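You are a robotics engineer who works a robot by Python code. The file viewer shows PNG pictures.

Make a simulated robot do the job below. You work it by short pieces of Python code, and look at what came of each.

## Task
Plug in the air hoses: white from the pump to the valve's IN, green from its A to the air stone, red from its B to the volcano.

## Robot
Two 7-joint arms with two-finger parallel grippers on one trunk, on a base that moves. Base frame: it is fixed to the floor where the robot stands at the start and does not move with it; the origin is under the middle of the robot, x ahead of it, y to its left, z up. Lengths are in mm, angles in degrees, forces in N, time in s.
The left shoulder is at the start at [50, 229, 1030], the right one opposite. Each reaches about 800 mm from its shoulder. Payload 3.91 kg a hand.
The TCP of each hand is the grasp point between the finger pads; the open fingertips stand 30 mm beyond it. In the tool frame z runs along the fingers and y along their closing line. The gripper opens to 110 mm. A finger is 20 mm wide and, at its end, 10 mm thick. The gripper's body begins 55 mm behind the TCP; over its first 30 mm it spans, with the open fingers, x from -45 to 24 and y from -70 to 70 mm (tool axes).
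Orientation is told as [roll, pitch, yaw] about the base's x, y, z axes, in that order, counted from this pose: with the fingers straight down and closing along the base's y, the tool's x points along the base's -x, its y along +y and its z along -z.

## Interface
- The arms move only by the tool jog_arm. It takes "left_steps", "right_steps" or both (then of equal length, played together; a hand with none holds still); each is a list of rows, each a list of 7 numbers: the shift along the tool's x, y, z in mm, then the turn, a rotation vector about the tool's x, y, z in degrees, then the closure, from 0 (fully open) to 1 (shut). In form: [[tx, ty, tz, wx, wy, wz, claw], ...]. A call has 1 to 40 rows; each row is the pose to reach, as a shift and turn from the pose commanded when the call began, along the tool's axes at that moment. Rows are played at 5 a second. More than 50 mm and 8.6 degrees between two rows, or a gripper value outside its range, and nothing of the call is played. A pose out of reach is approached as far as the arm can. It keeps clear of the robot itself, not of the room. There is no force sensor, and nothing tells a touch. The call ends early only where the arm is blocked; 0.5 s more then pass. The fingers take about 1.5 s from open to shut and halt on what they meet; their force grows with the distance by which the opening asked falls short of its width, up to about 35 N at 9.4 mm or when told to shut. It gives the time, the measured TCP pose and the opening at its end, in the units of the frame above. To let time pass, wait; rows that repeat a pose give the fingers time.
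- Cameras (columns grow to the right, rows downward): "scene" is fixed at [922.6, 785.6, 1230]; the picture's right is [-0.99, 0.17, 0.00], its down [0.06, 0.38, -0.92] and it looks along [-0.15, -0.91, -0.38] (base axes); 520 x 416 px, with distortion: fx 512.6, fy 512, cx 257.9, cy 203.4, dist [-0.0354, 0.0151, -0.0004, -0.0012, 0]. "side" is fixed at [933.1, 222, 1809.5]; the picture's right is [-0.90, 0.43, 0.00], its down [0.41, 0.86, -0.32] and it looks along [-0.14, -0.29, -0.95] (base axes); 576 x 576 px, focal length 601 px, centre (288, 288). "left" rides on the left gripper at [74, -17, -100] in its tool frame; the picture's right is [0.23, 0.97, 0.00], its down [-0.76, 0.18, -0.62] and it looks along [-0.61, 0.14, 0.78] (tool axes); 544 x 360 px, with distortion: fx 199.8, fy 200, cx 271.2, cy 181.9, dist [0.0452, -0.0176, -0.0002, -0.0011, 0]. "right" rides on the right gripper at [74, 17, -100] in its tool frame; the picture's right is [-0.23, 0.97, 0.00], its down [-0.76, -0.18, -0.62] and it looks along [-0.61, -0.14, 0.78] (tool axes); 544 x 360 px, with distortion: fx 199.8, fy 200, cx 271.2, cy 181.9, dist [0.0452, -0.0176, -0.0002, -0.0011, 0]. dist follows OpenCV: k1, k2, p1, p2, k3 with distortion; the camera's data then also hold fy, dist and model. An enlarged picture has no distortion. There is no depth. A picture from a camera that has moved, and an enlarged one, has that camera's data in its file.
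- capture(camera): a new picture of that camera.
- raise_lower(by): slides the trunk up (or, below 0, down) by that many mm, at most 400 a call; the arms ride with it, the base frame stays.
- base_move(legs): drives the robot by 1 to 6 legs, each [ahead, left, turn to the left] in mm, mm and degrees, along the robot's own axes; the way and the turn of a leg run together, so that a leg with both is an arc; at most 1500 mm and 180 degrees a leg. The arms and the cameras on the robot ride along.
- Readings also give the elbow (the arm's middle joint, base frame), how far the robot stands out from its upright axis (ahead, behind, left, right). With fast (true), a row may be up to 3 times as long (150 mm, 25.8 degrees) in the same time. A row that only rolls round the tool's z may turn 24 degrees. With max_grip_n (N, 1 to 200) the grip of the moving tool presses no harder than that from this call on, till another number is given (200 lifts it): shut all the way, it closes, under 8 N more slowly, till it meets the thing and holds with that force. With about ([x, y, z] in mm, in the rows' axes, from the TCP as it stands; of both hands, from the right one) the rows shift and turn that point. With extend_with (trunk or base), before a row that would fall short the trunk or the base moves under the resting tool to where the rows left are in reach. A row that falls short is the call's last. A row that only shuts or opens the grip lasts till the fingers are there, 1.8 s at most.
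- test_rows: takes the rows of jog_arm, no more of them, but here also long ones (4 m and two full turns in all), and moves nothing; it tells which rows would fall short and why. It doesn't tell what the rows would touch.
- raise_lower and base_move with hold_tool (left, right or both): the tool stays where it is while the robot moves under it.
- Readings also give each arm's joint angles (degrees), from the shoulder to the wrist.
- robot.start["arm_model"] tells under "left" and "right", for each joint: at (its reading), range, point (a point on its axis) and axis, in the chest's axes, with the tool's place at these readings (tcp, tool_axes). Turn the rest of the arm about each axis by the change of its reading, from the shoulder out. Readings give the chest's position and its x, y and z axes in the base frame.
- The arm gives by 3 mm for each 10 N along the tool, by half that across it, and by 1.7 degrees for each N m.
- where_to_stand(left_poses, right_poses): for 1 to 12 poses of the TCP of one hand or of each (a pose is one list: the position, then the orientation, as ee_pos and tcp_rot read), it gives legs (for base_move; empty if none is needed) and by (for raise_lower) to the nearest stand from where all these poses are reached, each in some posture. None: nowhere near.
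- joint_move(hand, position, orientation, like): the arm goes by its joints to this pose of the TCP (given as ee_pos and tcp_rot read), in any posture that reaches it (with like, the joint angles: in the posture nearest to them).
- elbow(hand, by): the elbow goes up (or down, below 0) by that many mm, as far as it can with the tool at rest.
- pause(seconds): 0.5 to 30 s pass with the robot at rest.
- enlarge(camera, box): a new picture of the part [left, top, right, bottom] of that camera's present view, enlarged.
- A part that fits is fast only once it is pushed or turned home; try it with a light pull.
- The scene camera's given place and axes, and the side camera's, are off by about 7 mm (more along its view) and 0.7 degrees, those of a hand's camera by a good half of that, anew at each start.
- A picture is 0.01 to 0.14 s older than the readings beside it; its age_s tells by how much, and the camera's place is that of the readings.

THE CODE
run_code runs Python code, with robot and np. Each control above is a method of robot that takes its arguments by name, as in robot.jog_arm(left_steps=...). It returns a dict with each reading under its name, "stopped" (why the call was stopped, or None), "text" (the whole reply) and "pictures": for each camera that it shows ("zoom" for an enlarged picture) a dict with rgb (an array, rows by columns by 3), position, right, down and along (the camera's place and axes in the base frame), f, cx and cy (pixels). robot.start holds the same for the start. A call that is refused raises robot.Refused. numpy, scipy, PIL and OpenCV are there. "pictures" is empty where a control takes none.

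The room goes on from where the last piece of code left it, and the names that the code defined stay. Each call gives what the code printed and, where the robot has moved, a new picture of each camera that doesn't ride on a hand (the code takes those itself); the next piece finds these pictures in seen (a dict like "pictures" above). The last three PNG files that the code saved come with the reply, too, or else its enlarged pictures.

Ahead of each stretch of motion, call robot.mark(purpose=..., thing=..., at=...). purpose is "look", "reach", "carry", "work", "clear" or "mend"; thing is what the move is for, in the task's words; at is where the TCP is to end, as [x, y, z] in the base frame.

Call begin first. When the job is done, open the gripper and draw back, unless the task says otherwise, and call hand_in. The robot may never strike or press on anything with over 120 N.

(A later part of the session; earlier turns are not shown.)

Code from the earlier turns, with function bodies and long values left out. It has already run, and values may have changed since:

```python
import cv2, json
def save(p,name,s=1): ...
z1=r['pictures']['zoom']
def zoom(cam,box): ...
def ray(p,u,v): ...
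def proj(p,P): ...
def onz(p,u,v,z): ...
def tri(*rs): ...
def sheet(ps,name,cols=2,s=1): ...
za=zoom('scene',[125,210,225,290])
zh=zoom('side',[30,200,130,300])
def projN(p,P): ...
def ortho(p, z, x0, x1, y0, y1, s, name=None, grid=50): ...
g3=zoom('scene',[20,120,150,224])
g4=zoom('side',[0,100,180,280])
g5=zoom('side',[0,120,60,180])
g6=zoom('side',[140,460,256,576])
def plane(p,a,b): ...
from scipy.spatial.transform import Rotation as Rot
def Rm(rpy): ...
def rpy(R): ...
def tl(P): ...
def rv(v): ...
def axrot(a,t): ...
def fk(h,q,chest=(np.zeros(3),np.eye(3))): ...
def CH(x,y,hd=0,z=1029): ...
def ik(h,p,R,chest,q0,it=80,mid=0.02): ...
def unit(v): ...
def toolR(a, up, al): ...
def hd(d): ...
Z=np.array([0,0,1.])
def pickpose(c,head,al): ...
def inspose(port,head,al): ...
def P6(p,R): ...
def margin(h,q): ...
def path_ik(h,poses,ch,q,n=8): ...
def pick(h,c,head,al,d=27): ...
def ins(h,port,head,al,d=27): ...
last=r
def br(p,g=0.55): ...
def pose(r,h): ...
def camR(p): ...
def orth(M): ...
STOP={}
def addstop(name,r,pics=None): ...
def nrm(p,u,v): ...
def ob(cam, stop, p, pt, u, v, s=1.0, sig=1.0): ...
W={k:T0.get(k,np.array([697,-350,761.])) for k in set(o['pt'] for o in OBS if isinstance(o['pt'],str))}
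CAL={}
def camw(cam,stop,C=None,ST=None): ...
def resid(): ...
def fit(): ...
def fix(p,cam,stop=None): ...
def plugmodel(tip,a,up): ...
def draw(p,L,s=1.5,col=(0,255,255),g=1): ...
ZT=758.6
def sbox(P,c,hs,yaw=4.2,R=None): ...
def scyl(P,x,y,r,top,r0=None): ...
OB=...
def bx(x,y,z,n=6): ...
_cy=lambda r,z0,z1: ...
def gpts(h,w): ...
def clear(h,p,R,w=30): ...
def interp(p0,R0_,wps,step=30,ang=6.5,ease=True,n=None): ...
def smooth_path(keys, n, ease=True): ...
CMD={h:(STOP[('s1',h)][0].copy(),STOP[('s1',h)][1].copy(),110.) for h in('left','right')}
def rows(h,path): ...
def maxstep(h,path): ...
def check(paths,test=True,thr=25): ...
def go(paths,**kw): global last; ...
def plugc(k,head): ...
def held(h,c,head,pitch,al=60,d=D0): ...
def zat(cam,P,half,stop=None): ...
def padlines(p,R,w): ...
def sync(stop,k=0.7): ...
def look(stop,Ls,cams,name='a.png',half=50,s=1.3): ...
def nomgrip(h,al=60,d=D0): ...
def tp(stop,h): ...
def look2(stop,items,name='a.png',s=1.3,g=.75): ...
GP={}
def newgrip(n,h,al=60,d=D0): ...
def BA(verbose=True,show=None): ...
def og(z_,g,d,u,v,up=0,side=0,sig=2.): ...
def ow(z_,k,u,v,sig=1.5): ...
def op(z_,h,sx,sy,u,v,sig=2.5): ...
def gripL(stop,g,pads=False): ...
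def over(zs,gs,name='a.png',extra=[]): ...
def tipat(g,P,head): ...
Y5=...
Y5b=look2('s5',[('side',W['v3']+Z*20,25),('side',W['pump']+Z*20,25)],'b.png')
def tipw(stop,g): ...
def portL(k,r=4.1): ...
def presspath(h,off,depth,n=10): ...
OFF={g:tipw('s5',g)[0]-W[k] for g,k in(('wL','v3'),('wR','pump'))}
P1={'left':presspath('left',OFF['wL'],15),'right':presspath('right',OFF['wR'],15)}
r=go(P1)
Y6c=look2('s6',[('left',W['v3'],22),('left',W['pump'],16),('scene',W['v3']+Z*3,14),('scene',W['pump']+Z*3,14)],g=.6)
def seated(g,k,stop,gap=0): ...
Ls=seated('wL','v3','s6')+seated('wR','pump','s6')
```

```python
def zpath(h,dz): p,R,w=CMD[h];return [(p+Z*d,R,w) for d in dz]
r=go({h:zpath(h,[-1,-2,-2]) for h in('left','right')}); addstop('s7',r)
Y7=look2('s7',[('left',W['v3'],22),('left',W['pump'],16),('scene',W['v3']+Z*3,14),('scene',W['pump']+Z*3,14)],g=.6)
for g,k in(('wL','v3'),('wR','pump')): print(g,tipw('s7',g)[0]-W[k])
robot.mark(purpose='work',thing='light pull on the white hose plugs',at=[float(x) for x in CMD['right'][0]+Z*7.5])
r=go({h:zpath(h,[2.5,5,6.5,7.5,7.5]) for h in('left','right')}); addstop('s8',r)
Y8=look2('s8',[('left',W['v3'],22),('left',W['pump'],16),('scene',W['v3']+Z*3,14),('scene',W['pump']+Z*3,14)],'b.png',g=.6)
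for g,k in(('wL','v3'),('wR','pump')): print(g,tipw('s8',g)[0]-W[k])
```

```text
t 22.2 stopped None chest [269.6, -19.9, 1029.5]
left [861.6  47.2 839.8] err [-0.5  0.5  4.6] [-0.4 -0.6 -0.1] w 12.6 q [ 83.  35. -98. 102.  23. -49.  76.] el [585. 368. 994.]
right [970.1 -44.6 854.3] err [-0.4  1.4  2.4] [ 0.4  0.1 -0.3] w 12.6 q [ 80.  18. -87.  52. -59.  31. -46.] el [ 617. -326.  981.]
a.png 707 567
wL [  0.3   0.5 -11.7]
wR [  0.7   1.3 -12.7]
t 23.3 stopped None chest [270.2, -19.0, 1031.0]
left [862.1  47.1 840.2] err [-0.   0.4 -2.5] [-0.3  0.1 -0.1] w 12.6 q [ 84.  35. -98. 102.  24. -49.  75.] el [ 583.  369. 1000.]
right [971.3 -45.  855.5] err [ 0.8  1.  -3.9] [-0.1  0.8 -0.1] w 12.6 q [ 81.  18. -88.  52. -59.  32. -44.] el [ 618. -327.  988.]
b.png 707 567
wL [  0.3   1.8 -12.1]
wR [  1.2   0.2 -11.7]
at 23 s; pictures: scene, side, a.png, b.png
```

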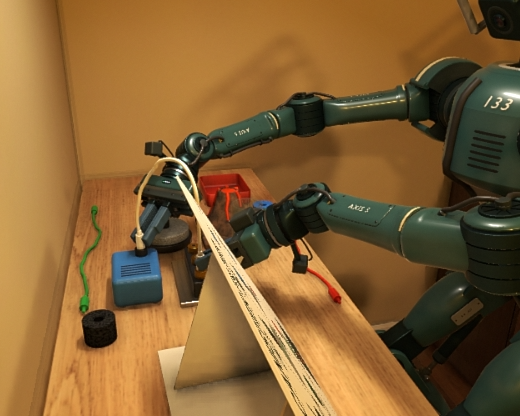

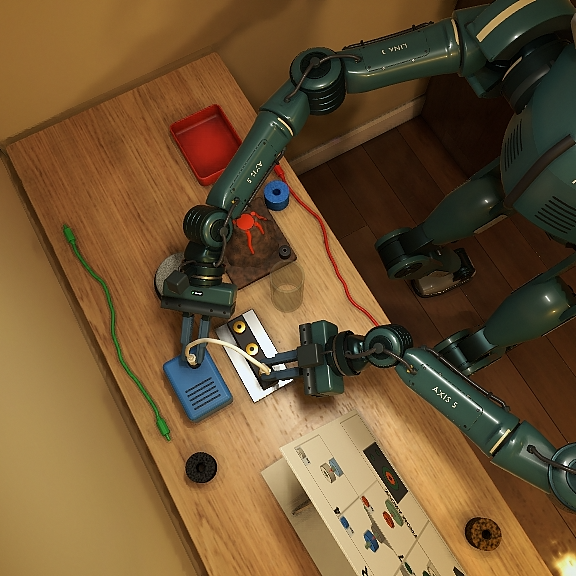

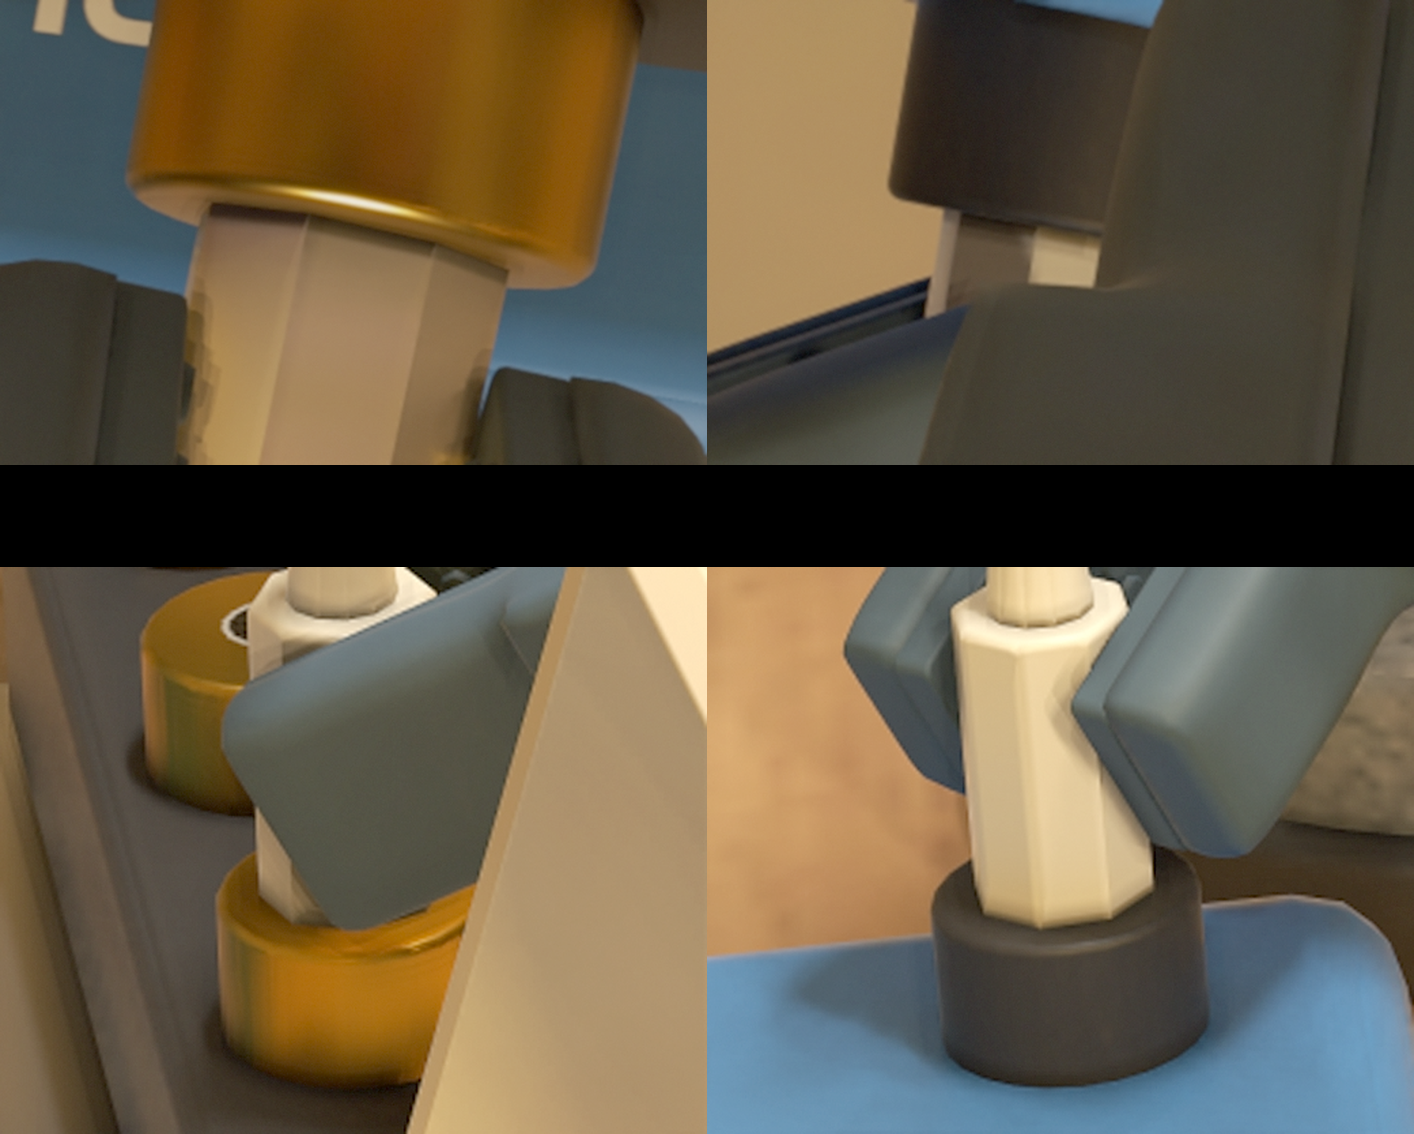

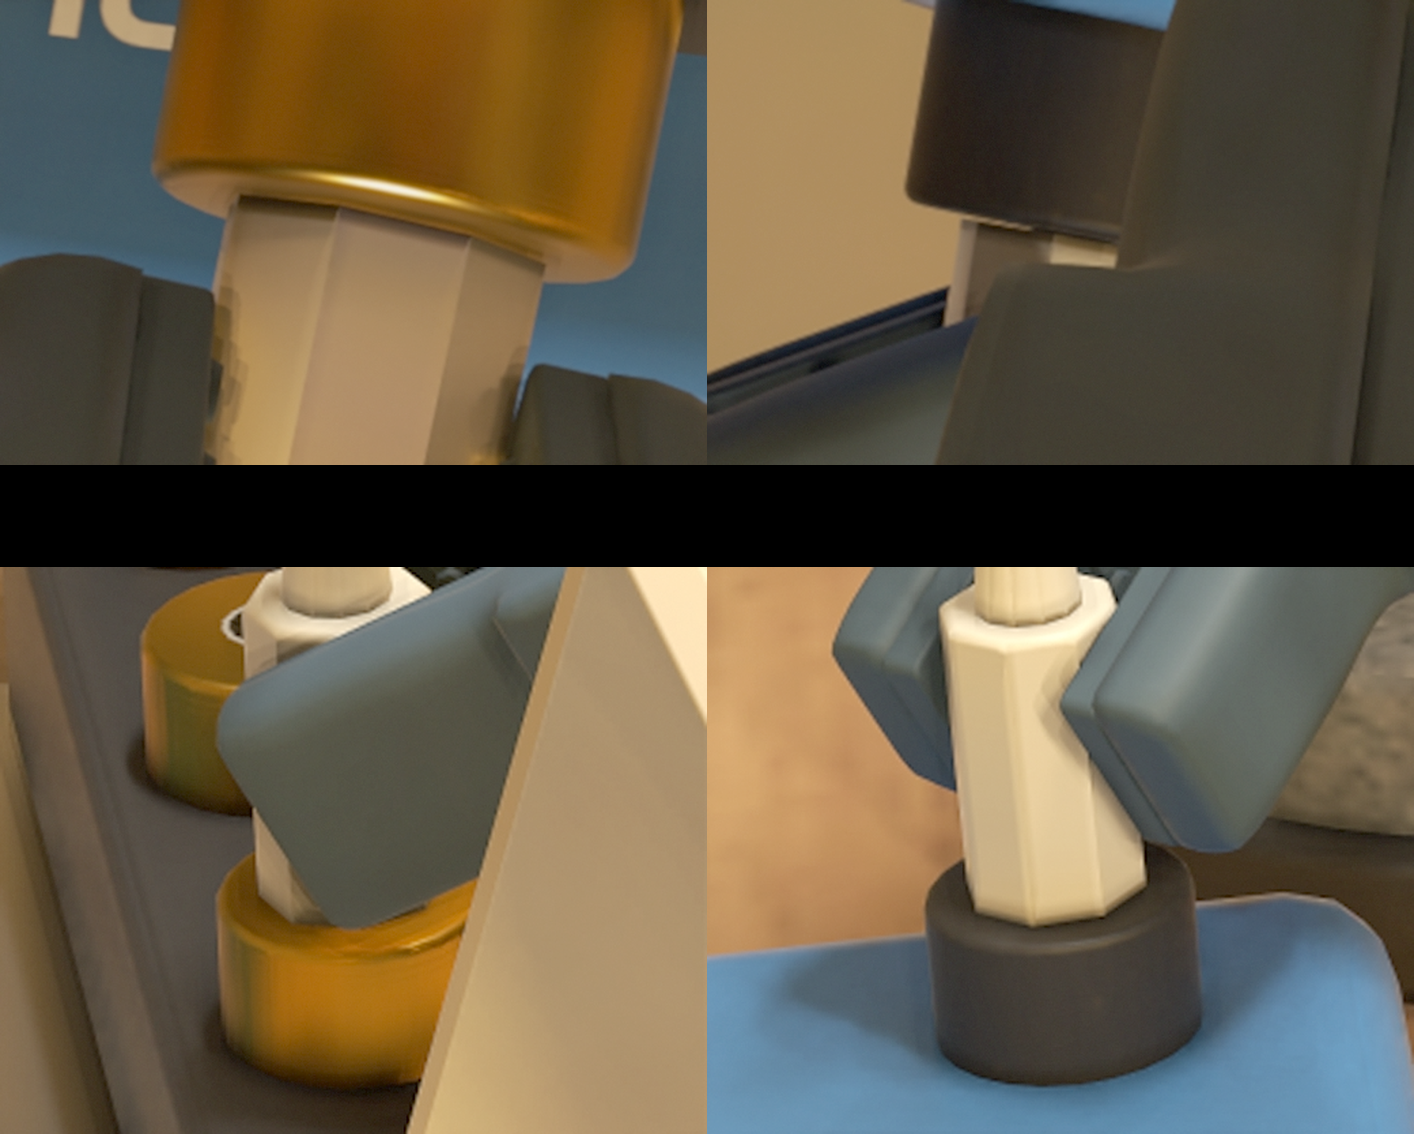

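```python
ha=zoom('scene',[110,140,260,260]); hb=zoom('side',[160,290,300,430])
for z_,c in((ha,'scene'),(hb,'side')): z_.update(cam=c,stop='s8',s=1.3*544/z_['rgb'].shape[1])
sheet([draw(z_,[],z_['s'],g=.8) for z_ in(ha,hb)],'a.png')
n1,c1_=plane(fix(g3,'scene'),(213,0),(244,240)); n2,c2_=plane(fix(g5,'side'),(0,415/1.5),(160/1.5,607/1.5))
for z in (700,760,850): print('corner',np.linalg.solve(np.array([n1,n2,[0,0,1]]),[c1_,c2_,z]))
E=[onz(fix(g5,'side'),100/1.5,475/1.5,ZT),onz(fix(g4,'side'),792-576,575,ZT),onz(fix(g6,'side'),103/1.5,0,ZT),onz(fix(g6,'side'),511/1.5,863/1.5,ZT)];print(np.array(E),np.polyfit([e[1] for e in E],[e[0] for e in E],1).tolist())
print('tableR',onz(fix(g5,'side'),130/1.5,362/1.5,ZT),onz(fix(g5,'side'),863/1.5,32/1.5,ZT))
print('gR',onz(fix(zh,'side'),775-576,719-576,ZT+7),onz(fix(zh,'side'),826-576,833-576,ZT+7))
print('pump slat',tri(ray(fix(za,'scene'),136,327),ray(fix(z1,'side'),226,497)))
for u,v in((42,402),(170,333),(267,510),(128,575)): print(onz(fix(z1,'side'),u,v,811))
hc=zoom('scene',[370,200,520,416]); hd_=zoom('side',[370,100,576,320]); sheet([br(hc),br(hd_)],'b.png')
```

```text
a.png 707 707
corner [1170.5 -588.5  700. ]
corner [1170.7 -589.7  760. ]
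corner [1170.9 -591.4  850. ]
[[1164.5 -587.   758.6]
 [1141.  -282.5  758.6]
 [1112.5   84.   758.6]
 [1097.8  285.7  758.6]] [-0.07676253368285355, 1119.3632122352888]
tableR [1155.6 -602.5  758.6] [1047.2 -610.4  758.6]
gR [1109.6 -386.2  765.6] [1107.5 -340.6  765.6]
pump slat (array([966.9,  42.1, 814. ]), [0.0, 0.0])
[1034.6  -44.6  811. ]
[960.  -50.3 811. ]
[950.6  56.6 811. ]
[1027.6   56.7  811. ]
b.png 576 576
at 23 s; pictures: a.png, b.png
```

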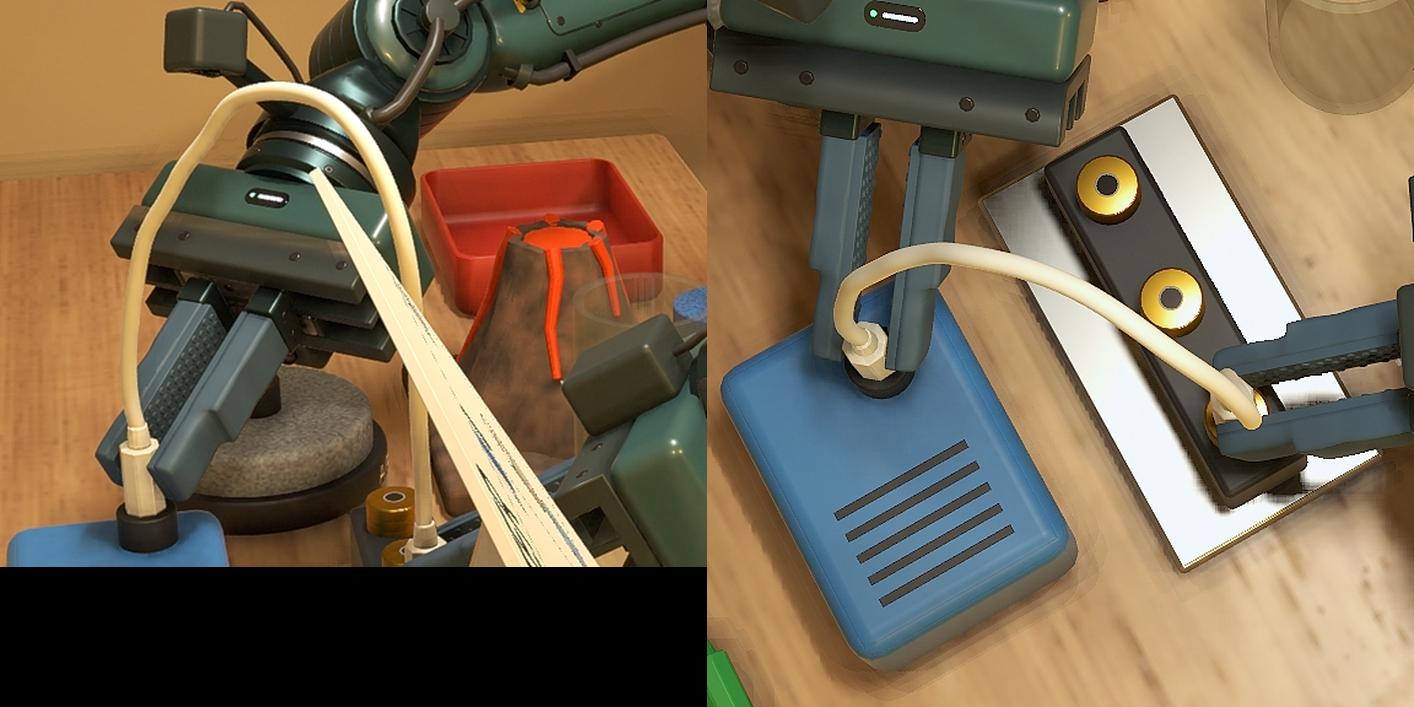

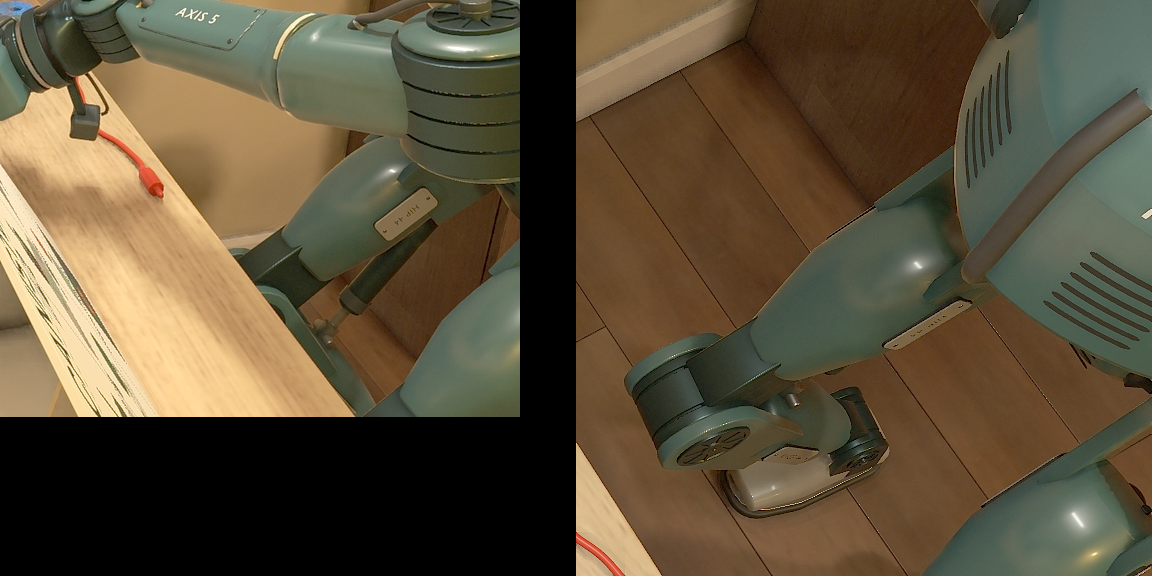

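```python
wa=zoom('side',[385,100,445,160]); save(br(wa,.5),'a.png',1.5)
wb=zoom('scene',[0,0,130,104]); wc=zoom('scene',[40,110,130,182])
def stretch(p):
    a=p['rgb'].astype(float).mean(2);a=cv2.GaussianBlur(a,(0,0),1);lo,hi=np.percentile(a,[1,99]);a=np.clip((a-lo)/(hi-lo),0,1)*255;return {'rgb':np.repeat(a[...,None],3,2).astype(np.uint8)}
sheet([stretch(wb),stretch(wc)],'b.png',s=1.35)
def trace(pa,ua,pb,ub):
    # match points of curve a to the polyline b by least ray distance
    from scipy.interpolate import splprep,splev
    tck,_=splprep(np.array(ub,float).T/pb['s'],s=0,k=min(3,len(ub)-1));B=np.array(splev(np.linspace(0,1,300),tck)).T
    fa,fb=fix(pa,pa['cam']),fix(pb,pb['cam']);rb=[ray(fb,*b) for b in B];out=[]
    for u in ua:
        ra=ray(fa,u[0]/pa['s'],u[1]/pa['s']);d=[abs(unit(np.cross(ra[1],r_[1]))@(ra[0]-r_[0])) for r_ in rb];i=int(np.argmin(d));out.append(tri(ra,rb[i])[0])
    return np.array(out)
WH=trace(ha,[(138,425),(129,350),(138,260),(170,190),(205,135),(235,103),(280,91),(330,105),(370,150),(400,220),(413,290),(420,420),(422,520)],hb,[(862-707,338),(846-707,318),(850-707,282),(890-707,261),(950-707,254),(1040-707,273),(1120-707,314),(1200-707,367),(1250-707,413)])
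print(WH)
```

```text
b.png 520 417
[[984.9 -26.3 860.9]
 [985.2 -24.  891.7]
 [979.7 -24.4 925.8]
 [966.5 -19.8 952.9]
 [952.8 -10.2 975.5]
 [941.9  -1.4 989.2]
 [926.7  13.1 997.2]
 [910.9  33.9 998.2]
 [899.2  49.6 987.5]
 [891.1  61.2 967.3]
 [887.9  62.3 943.3]
 [886.6  48.7 890.5]
 [886.5  34.6 845.4]]
at 23 s; pictures: a.png, b.png
```

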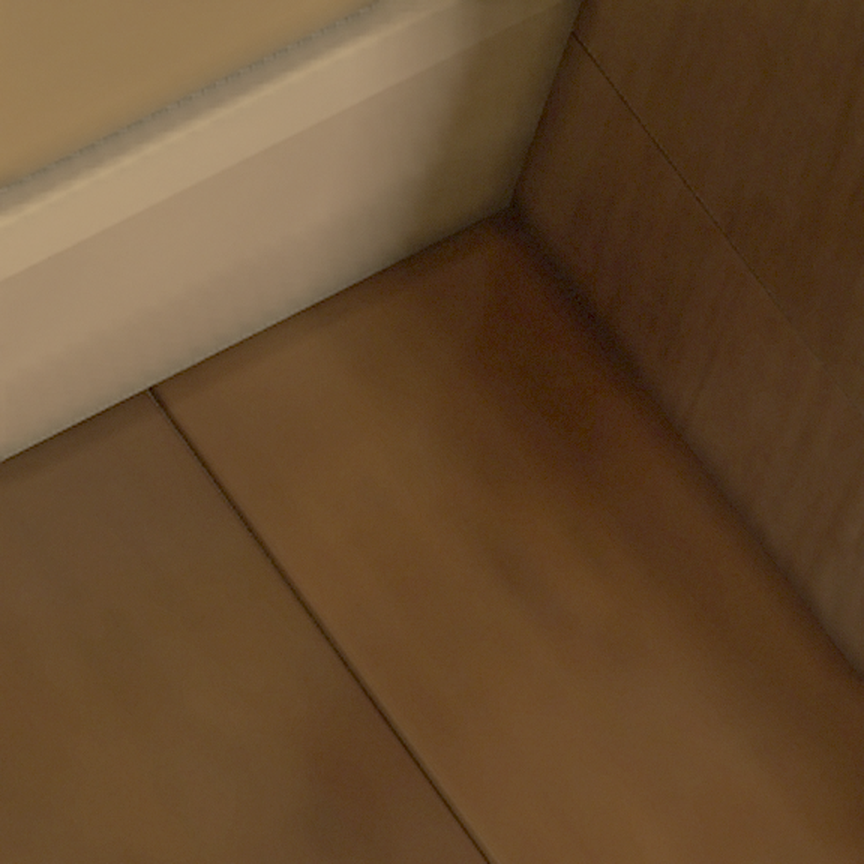

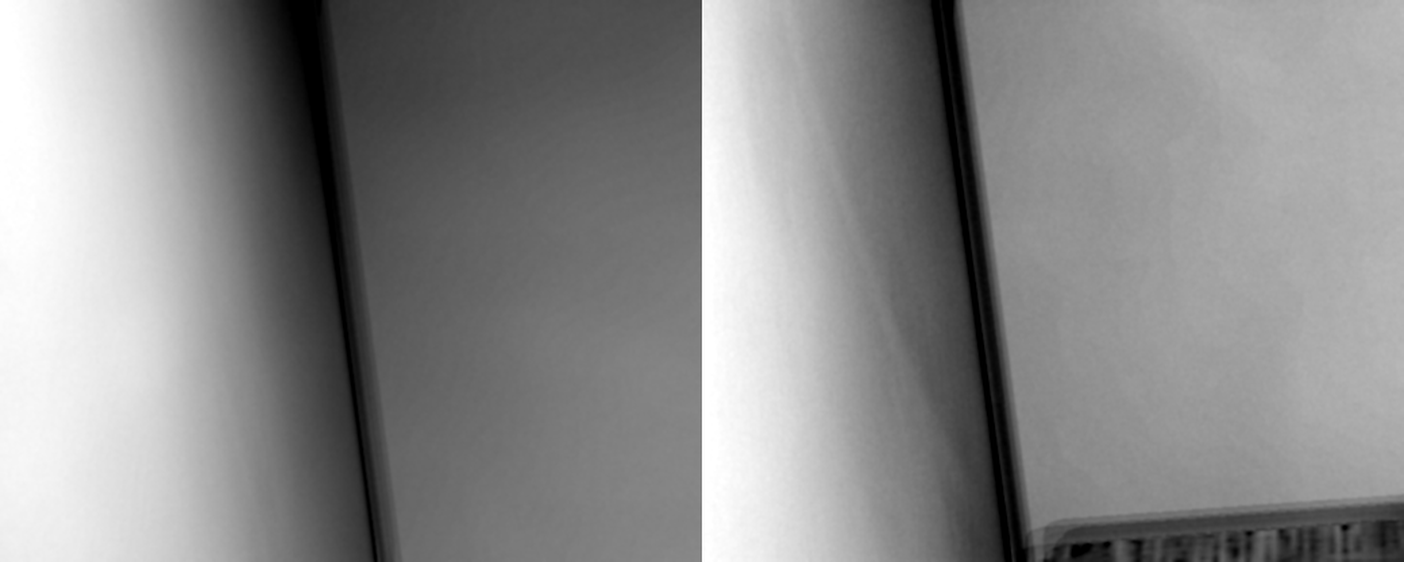

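```python
fa=fix(wa,'side');B1=onz(fa,0,462/1.5,0);B2=onz(fa,512/1.5,207/1.5,0);print(B1,B2,onz(fa,863/1.5,680/1.5,0))
for z in(80,90,100): print(z,onz(fa,0,275/1.5,z),onz(fa,0,210/1.5,z),onz(fa,0,190/1.5,z))
ex=hd(4.3);ey=hd(94.3)
print('skirt y',B1@ey,B2@ey,'table right y',np.array([1155.6,-602.5,0])@ey,'table back x',[e@ex for e in E])
for p,u,v in((wb,373/1.35,560/1.35),(wb,330/1.35,210/1.35),(wc,233/1.35,0),(wc,301/1.35,560/1.35),(wc,246/1.35,0)):
    o,d=ray(fix(p,'scene'),u,v);print([round(float((o+d*((Y-o@ey)/(d@ey)))@ex),1) for Y in(-700,-715,-730)])
for u,v in((0,415),(90,523),(160,607)):
    o,d=ray(fix(g5,'side'),u/1.5,v/1.5);print('side',[round(float((o+d*((Y-o@ey)/(d@ey)))@ex),1) for Y in(-700,-715,-730)])
print([ (k,c@ex) for k,c in(('gL',np.array([1078.8,41.5,0])),('gR',np.array([1108.5,-361,0])))])
```

```text
[ 123.  -697.6    0. ] [ -23.8 -708.2    0. ] [ -35.5 -557.4    0. ]
80 [ 135.3 -701.3   80. ] [ 127.  -716.8   80. ] [ 124.4 -721.6   80. ]
90 [ 139.9 -695.9   90. ] [ 131.6 -711.4   90. ] [ 129.1 -716.2   90. ]
100 [ 144.5 -690.6  100. ] [ 136.3 -706.   100. ] [ 133.8 -710.7  100. ]
skirt y -704.9001293950184 -704.4452206080963 table right y -687.4494596693864 table back x [np.float64(1117.249389632931), np.float64(1116.6222491898561), np.float64(1115.6685482659404), np.float64(1116.0927422599248)]
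[1131.9, 1133.5, 1135.1]
[1130.4, 1132.0, 1133.6]
[1130.6, 1132.1, 1133.7]
[1132.5, 1134.1, 1135.7]
[1126.4, 1127.9, 1129.5]
side [1128.3, 1131.6, 1134.8]
side [1128.4, 1131.7, 1134.9]
side [1128.5, 1131.7, 1135.0]
[('gL', np.float64(1078.8749392101872)), ('gR', np.float64(1078.3124001282865))]
at 23 s; pictures: none, as the robot has not moved
```

```python
OB['wall']=lambda P:1131.5-P@ex
OB['wallR']=lambda P:P@ey+716
OB['pump']=lambda P:np.minimum(sbox(P,[993,4.5,ZT],[35,50,51.4])-4,scyl(P,984,-25.8,10.5,827.2))
def dense(C,step=4):
    C=np.array(C,float);s=np.r_[0,np.cumsum(np.linalg.norm(np.diff(C,axis=0),axis=1))];t=np.arange(0,s[-1],step);return np.stack([np.interp(t,s,C[:,i]) for i in range(3)],1)
from scipy.spatial import cKDTree
def hoseob(name,C,ports):
    T=cKDTree(dense(C));OB[name]=lambda P,T=T:T.query(P)[0]-3.5
    for k in ports: OB['plug_'+k]=lambda P,k=k:scyl(P,*W[k][:2],7.6,W[k][2]+27)
hoseob('white',np.vstack([W['pump']+Z*27,WH,W['v3']+Z*27]),['pump','v3'])
def lean(pose_,c,deg,yaw=0):
    p,R=pose_;Q=axrot(Z,np.radians(yaw))@axrot(ey,np.radians(-deg));return c+Q@(p-c),Q@R
cgL=np.array([1078.8,41.5,ZT+7])
GgL=lean(held('right',cgL,94.4,0,60,30.2),cgL,4,-6)
print(GgL[1][:,2].round(2).tolist(),{k:round(float(v),1) for k,v in clear('right',*GgL,26).items() if v<30})
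def armclear(h,pts):
    out={}
    for nm,a,b,r_ in(('fore',pts[3],pts[5],46),('upper',pts[1],pts[3],60)):
        P=a+np.linspace(0,1,15)[:,None]*(b-a)
        for k,fn in OB.items():
            v=fn(P).min()-r_
            if v<40: out[nm+':'+k]=round(float(v))
    return out
def simik(h,poses,ch,q,n=10):
    for (qq,wr,e,el),ps in zip(path_ik(h,poses,ch,np.array(q,float),n),poses):
        print(h,qq.round(0),round(wr,1),el.round(0),armclear(h,fk(h,qq,ch)[2]),{k:round(float(v)) for k,v in clear(h,*ps,20).items() if v<20})
    return qq
def ride(pose_,b0,b1):
    c0,c1=CH(*b0),CH(*b1);Q=c1[1]@c0[1].T;return c1[0]+Q@(pose_[0]-c0[0]),Q@pose_[1]
bN=(270,-20,0);bR=(450,-60,12)
def rollpath(Ra,Rb,f,sign):
    # swing of the tool axis plus a roll about it, in the given sense
    za,zb_=Ra[:,2],Rb[:,2];ax=np.cross(za,zb_);an=np.arctan2(np.linalg.norm(ax),za@zb_);ax=unit(ax)
    D=(axrot(ax,an)@Ra).T@Rb;ro=np.arctan2(D[1,0],D[0,0])
    if ro*sign<0: ro+=2*np.pi*sign
    fs,fr=(f,f) if np.isscalar(f) else f
    return axrot(ax,an*fs)@Ra@axrot([0,0,1],ro*fr),np.degrees(ro)
Rn=CMD['right'][1];Rg_=ride(GgL,bR,bN)[1]
print('roll',rollpath(Rn,Rg_,1,1)[1])
rideW=(np.array([1000,-135,900.]),GgL[1]);pr=ride(rideW,bR,bN)[0];print(pr)
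q=simik('right',[(CMD['right'][0]-Rn[:,2]*60,Rn),(np.array([860,-190,930.]),rollpath(Rn,Rg_,.35,1)[0]),(pr+Z*15,rollpath(Rn,Rg_,.65,1)[0])],CH(*bN),last['right_joint angles'])
RA=held('right',W['v2']+Z*13,85-180,90)
print('roll2',rollpath(GgL[1],RA[1],1,-1)[1])
q=simik('right',[rideW,(GgL[0]+Z*40,GgL[1]),GgL,(GgL[0]+[-15,-30,80],GgL[1]),(np.array([990,-120,910.]),rollpath(GgL[1],RA[1],.4,-1)[0]),(np.array([900,-80,910.]),rollpath(GgL[1],RA[1],.85,-1)[0]),RA],CH(*bR),q)
```

```text
[0.07, 0.5, -0.86] {'f:table': 0.6, 'f:wall': 25.7, 'f:pump': 13.2, 'b:wall': 8.2, 'b:pump': 9.5, 'b:white': 27.9, 'b:plug_pump': 25.9}
roll 162.17487448016118
[ 792.4 -207.7  900. ]
right [ 77.  30. -76.  68. -75.  37. -33.] 0.0 [ 593. -386.  973.] {} {}
right [ 82.  50. -74.  87. -75.  54.  31.] 0.0 [ 534. -473. 1004.] {} {}
right [ 83.  58. -75. 100. -77.  62.  86.] 0.0 [ 502. -500. 1011.] {} {'f:volcano': 17}
roll2 -174.58620381513825
right [ 91.  53. -86.  95. -74.  69. 143.] 0.0 [ 795. -460. 1035.] {} {}
right [ 87.  18. -90.  57. -75.  62. 136.] 0.0 [ 856. -287. 1011.] {'fore:wall': 31} {'b:wall': 8}
right [ 81.  17. -88.  55. -78.  60. 135.] 0.0 [ 854. -283.  985.] {'fore:wall': 31} {'f:table': 1, 'f:pump': 16, 'b:wall': 8, 'b:pump': 10}
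right [ 90.  26. -89.  67. -75.  65. 141.] 0.0 [ 853. -327. 1031.] {} {'b:white': 20}
right [ 81.  56. -75.  98. -72.  63.  70.] 0.0 [ 783. -473. 1006.] {} {}
right [ 67.  62. -65. 120. -77.  47.   1.] 0.0 [ 751. -501.  973.] {} {}
right [ 56.  54. -68. 118. -90.  36. -24.] 0.0 [ 759. -475.  925.] {'fore:volcano': 31} {'f:valve': 4, 'b:tube': 10}
at 23 s; pictures: none, as the robot has not moved
```

```python
pl,Rl,_=CMD['left'];pr_,Rr,_=CMD['right']
parkL=(np.array([620,190,935.]),held('left',[0,0,0],93,0)[1])
def mix(Ra,Rb,f): return Ra@rv(f*Rot.from_matrix(Ra.T@Rb).as_rotvec())
Rride=rollpath(Rr,Rg_,.62,1)[0]
R1={'left':[(pl,Rl,30)]+smooth_path([(0,pl,Rl,30),(.25,pl-Rl[:,2]*55,Rl,30),(.6,np.array([715,125,930.]),mix(Rl,parkL[1],.45),30),(1,*parkL,28)],24),
    'right':[(pr_,Rr,30)]+smooth_path([(0,pr_,Rr,30),(.22,pr_-Rr[:,2]*55,rollpath(Rr,Rg_,.03,1)[0],30),(.6,np.array([865,-170,940.]),rollpath(Rr,Rg_,.33,1)[0],28),(1,np.array([790,-205,935.]),Rride,26)],24)}
check(R1)
for f in np.linspace(0,1,7):
    b=tuple(np.array(bN)+f*(np.array(bR)-bN))
    print(round(f,2),[{k:round(float(v)) for k,v in clear(h,*ride(R1[h][-1][:2],bN,b),28).items() if v<45} for h in R1])
```

```text
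left 25 step [23.6 10. ] {'f:valve': (8.2, 0), 'f:white': (10.1, 0), 'f:plug_v3': (6.3, 0)}
right 25 step [20.6  8.8] {'f:pump': (9.6, 0), 'f:white': (11.0, 2), 'f:plug_pump': (6.8, 1)}
hands gap 76 0
every row is in reach
0.0 [{}, {'f:volcano': 34}]
0.17 [{}, {'f:volcano': 34}]
0.33 [{}, {}]
0.5 [{}, {}]
0.67 [{}, {}]
0.83 [{}, {}]
1.0 [{}, {}]
at 23 s; pictures: scene, side
```

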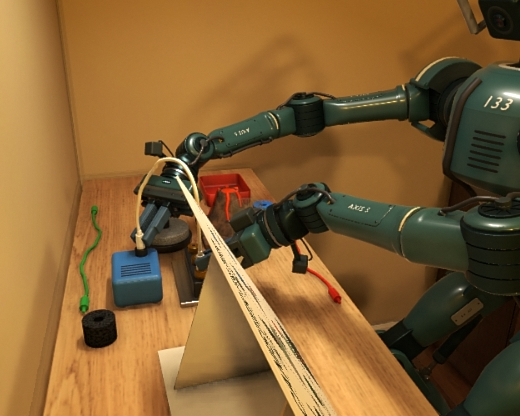

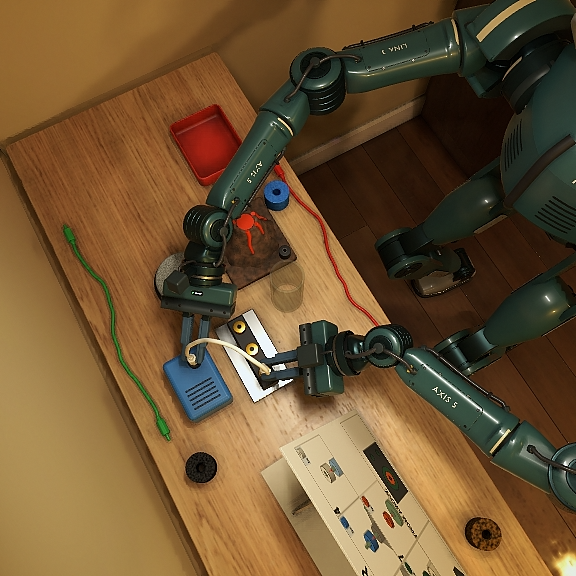

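```python
def auto(keys,ang=7.5,mm=32,nmin=4):
    for n in range(nmin,41):
        ps={h:smooth_path(k,n) for h,k in keys.items()}
        ok=True
        for h,p in ps.items():
            s=[keys[h][0][1:]]+p
            if max(np.linalg.norm(a[0]-b[0]) for a,b in zip(s,s[1:]))>mm or max(np.degrees(Rot.from_matrix(a[1].T@b[1]).magnitude()) for a,b in zip(s,s[1:]))>ang: ok=False
        if ok: break
    return ps
R1=auto({'left':[(0,pl,Rl,30),(.2,pl-Rl[:,2]*55,Rl,30),(.58,np.array([715,125,930.]),mix(Rl,parkL[1],.5),30),(1,*parkL,28)],
    'right':[(0,pr_,Rr,30),(.2,pr_-Rr[:,2]*55,rollpath(Rr,Rg_,.03,1)[0],30),(.6,np.array([865,-170,940.]),rollpath(Rr,Rg_,.33,1)[0],28),(1,np.array([790,-205,935.]),Rride,26)]},ang=8)
R1={'left':[(pl,Rl,30)]+R1['left'],'right':[(pr_,Rr,30)]+R1['right']}
check(R1,test=False)
robot.mark(purpose='clear',thing='white hose',at=[790,-205,935])
r=go(R1); addstop('s9',r)
```

```text
left 32 step [16.1  8. ] {'f:valve': (8.2, 0), 'f:white': (10.1, 0), 'f:plug_v3': (6.3, 0)}
right 32 step [14.9  6.5] {'f:pump': (9.6, 0), 'f:white': (11.0, 2), 'f:plug_pump': (6.8, 1)}
hands gap 76 0
t 30.6 stopped None chest [270.5, -20.1, 1031.2]
left [619.5 190.  934.9] err [-0.5  0.  -0.1] [-0.2 -0.2  0.2] w 28.6 q [ 124.   36. -114.  122.  108. -104.  -10.] el [ 542.  374. 1174.]
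right [ 790.3 -204.1  935.2] err [0.3 0.9 0.2] [-0.2  0.2  0.1] w 26.9 q [ 119.   55. -120.  101.  -54.   44.   73.] el [ 493. -490. 1116.]
at 31 s; pictures: scene, side
```

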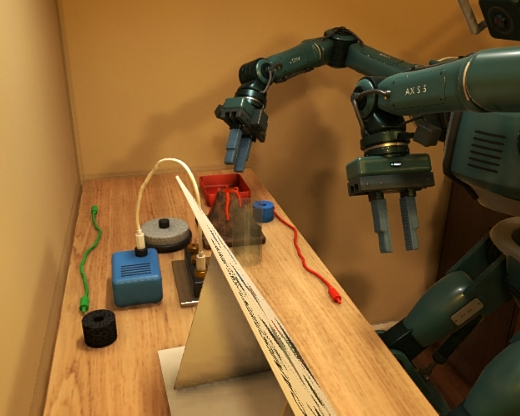

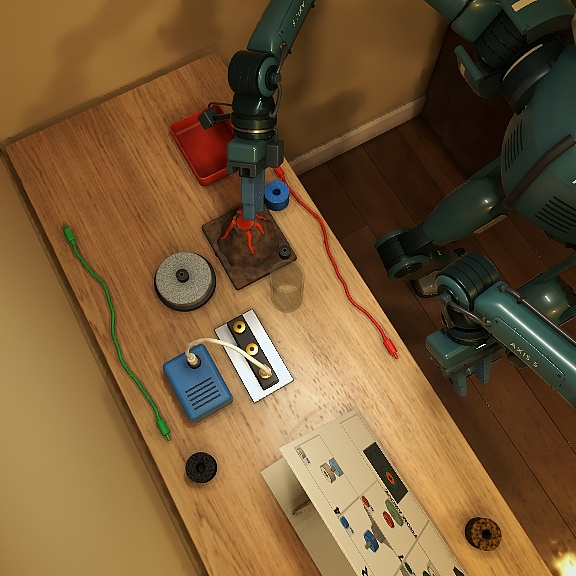

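```python
def bstate(r):
    ax=np.array(r['chest axes']);c=r['chest position'];return (c[0],c[1],float(np.degrees(np.arctan2(ax[0][1],ax[0][0]))))
def drive(legs,stop):
    global last
    r=robot.base_move(legs=legs);last=r;addstop(stop,r)
    for h in CMD: CMD[h]=(STOP[(stop,h)][0].copy(),STOP[(stop,h)][1].copy(),CMD[h][2])
    print(r['stopped'],r['clock'],r['robot x, y, heading'],bstate(r),r['chest position'],[CMD[h][0] for h in CMD]);return r
robot.mark(purpose='reach',thing='green hose',at=[1000,-135,935])
r=drive([[177,-50,12]],'s10')
Y=look2('s10',[('scene',W['v3']+Z*15,25),('scene',W['pump']+Z*15,25),('side',W['v2'],45),('right',cgL,40)])
```

```text
None 32.3 [447.8, -51.1, 11.8] (447.6, -53.2, 11.929085309825586) [447.6, -53.2, 1030.6] [array([745.5, 225.6, 935. ]), array([ 995.6, -126. ,  934.9])]
a.png 707 707
at 32 s; pictures: scene, side, a.png
```

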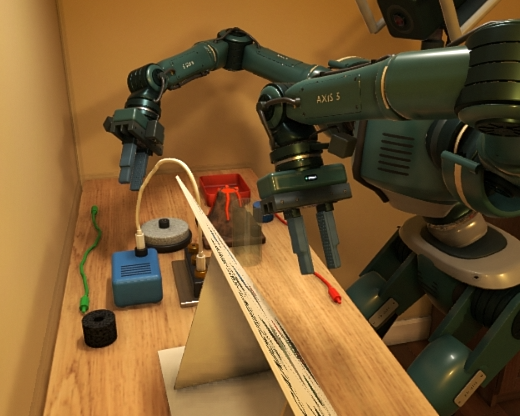

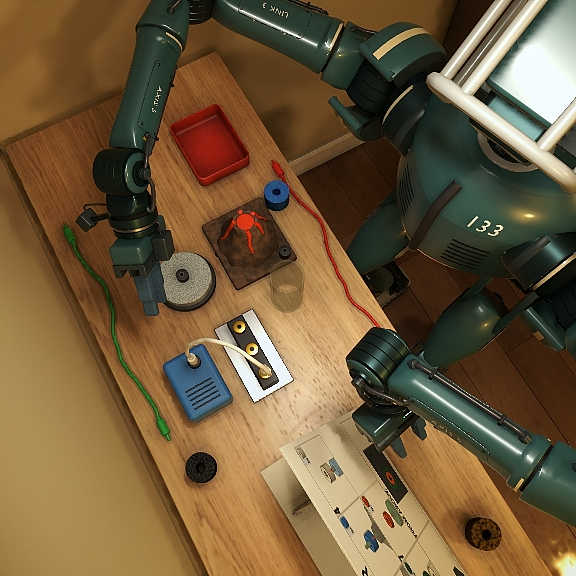

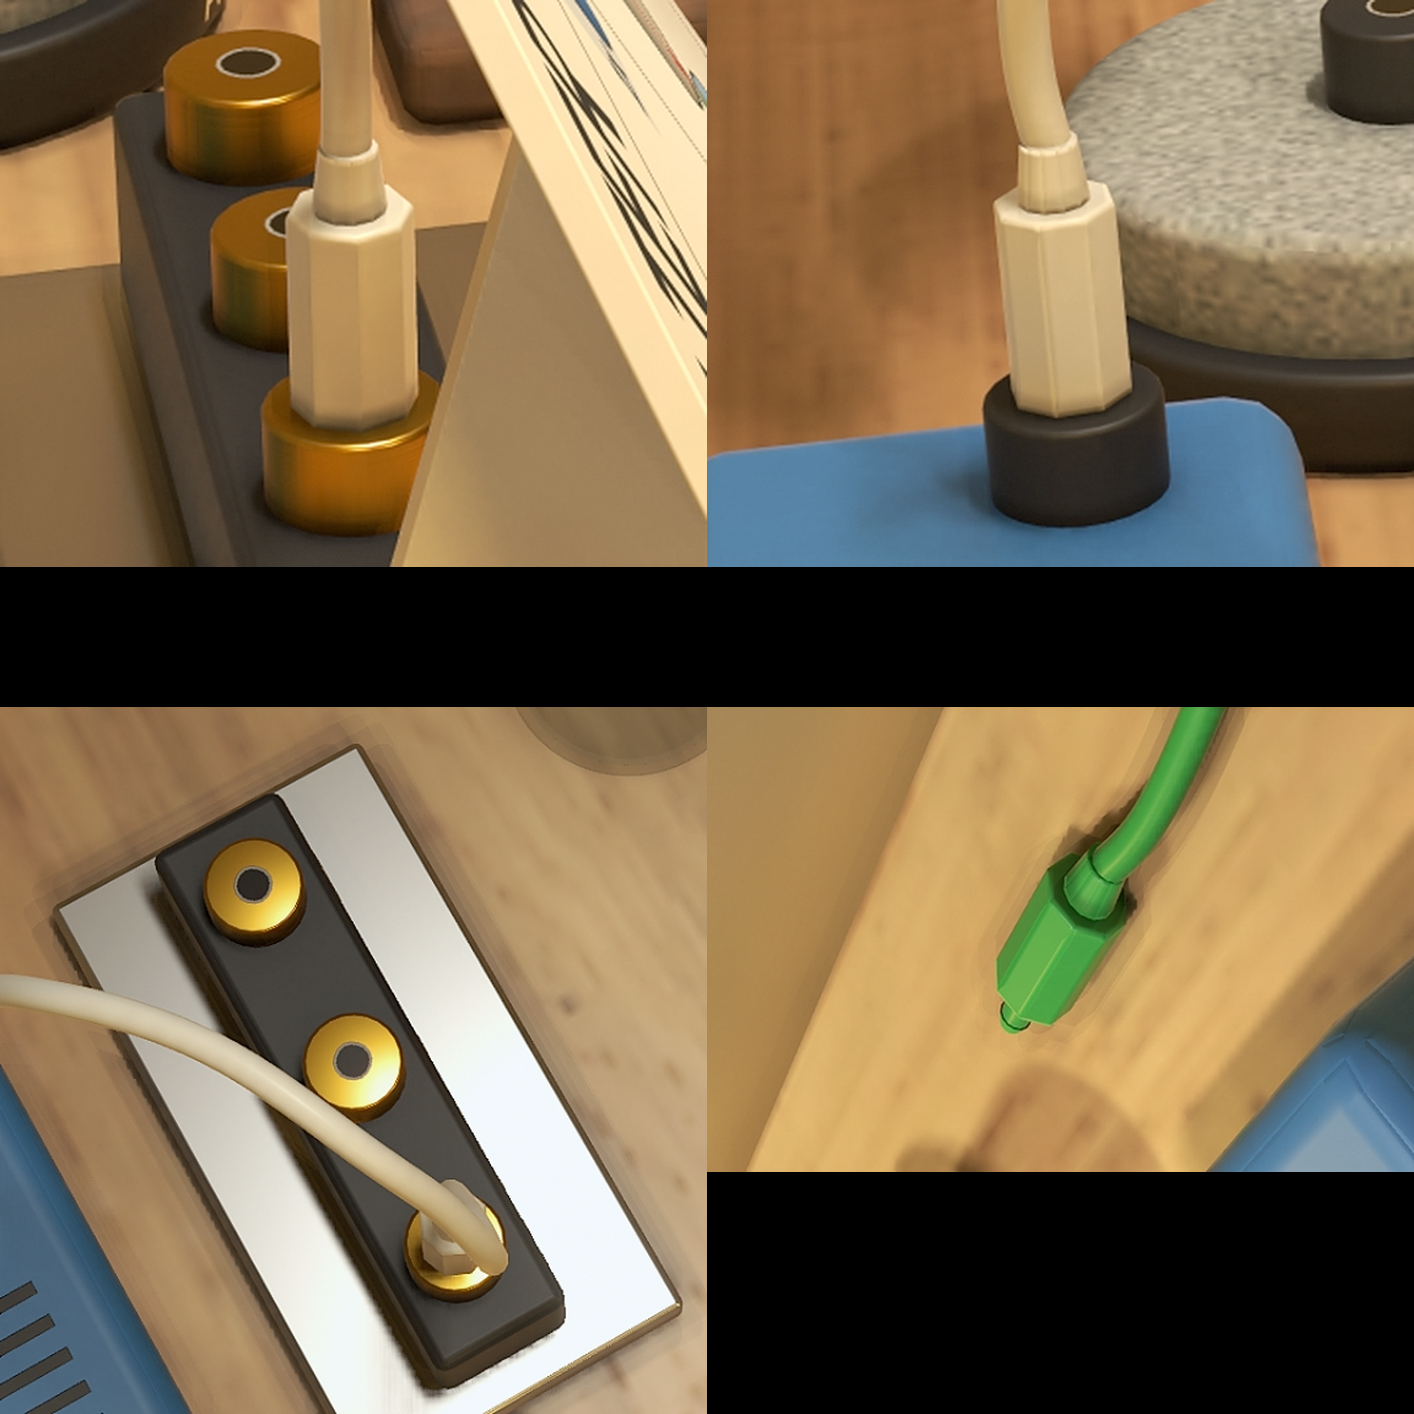

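```python
ow(Y[2],'v1',252.5,884-707);ow(Y[2],'v2',351.5,1060-707);ow(Y[0],'v1',248,62)
ow(Y[3],'gtipL',1012-707,1024-707,sig=3)
BA(show=['gtipL','v1','v2'])
ZT=758.6
cgL=W['gtipL']*[1,1,0]+[0,0,ZT+7]-hd(94.4)*25
GgL=lean(held('right',cgL,94.4,0,60,30.0),cgL,4,-6)
p,R,w=CMD['right'];pre=GgL[0]+Z*30+[-2,-8,0]
G1=auto({'right':[(0,p,R,26),(.6,np.array([1040,-55,885.]),rollpath(R,GgL[1],.8,1)[0],26),(1,pre,GgL[1],28)]},mm=22)
check(G1,thr=30)
robot.mark(purpose='reach',thing='green hose plug for A',at=[float(x) for x in GgL[0]])
r=go(G1); addstop('s11',r)
Lg=plugmodel(cgL+hd(94.4)*25,hd(94.4),Z)+padlines(*STOP[('s11','right')])
Y=look2('s11',[('right',cgL+Z*15,60),('scene',cgL+Z*15,44),('side',cgL+Z*60,70),('scene',cgL+Z*90,90)])
sheet([draw(fix(z_,z_['cam'],'s11'),Lg,z_['s'],g=.75) for z_ in Y],'a.png')
```

```text
cost 66.7 n 196
gtipL [1076.2   66.5  765.9] [0.5 0.7 0.8]
v1 [892.6 -52.5 811.1] [0.3 0.3 0.4]
v2 [889.   -7.5 811.3] [0.3 0.3 0.4]
right 15 step [19.5  7.2] {'f:wall': (27.9, 14), 'f:pump': (9.0, 11), 'f:white': (27.5, 8), 'f:plug_pump': (29.1, 7), 'b:wall': (11.5, 14), 'b:white': (12.9, 10), 'b:plug_pump': (24.3, 13)}
every row is in reach
t 35.8 stopped None chest [448.1, -53.3, 1030.6]
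left [746.4 225.8 935.7] err [0.9 0.2 0.7] [ 0.1  0.  -0. ] w 28.6 q [ 124.   36. -114.  122.  108. -104.  -10.] el [ 629.  392. 1172.]
right [1074.2   19.8  822. ] err [0.3 1.2 0.5] [ 0.3 -0.2  0.4] w 26.9 q [ 102.   15. -126.   59.  -38.   46.  124.] el [ 850. -269. 1082.]
a.png 707 707
a.png 707 707
at 36 s; pictures: scene, side, a.png
```

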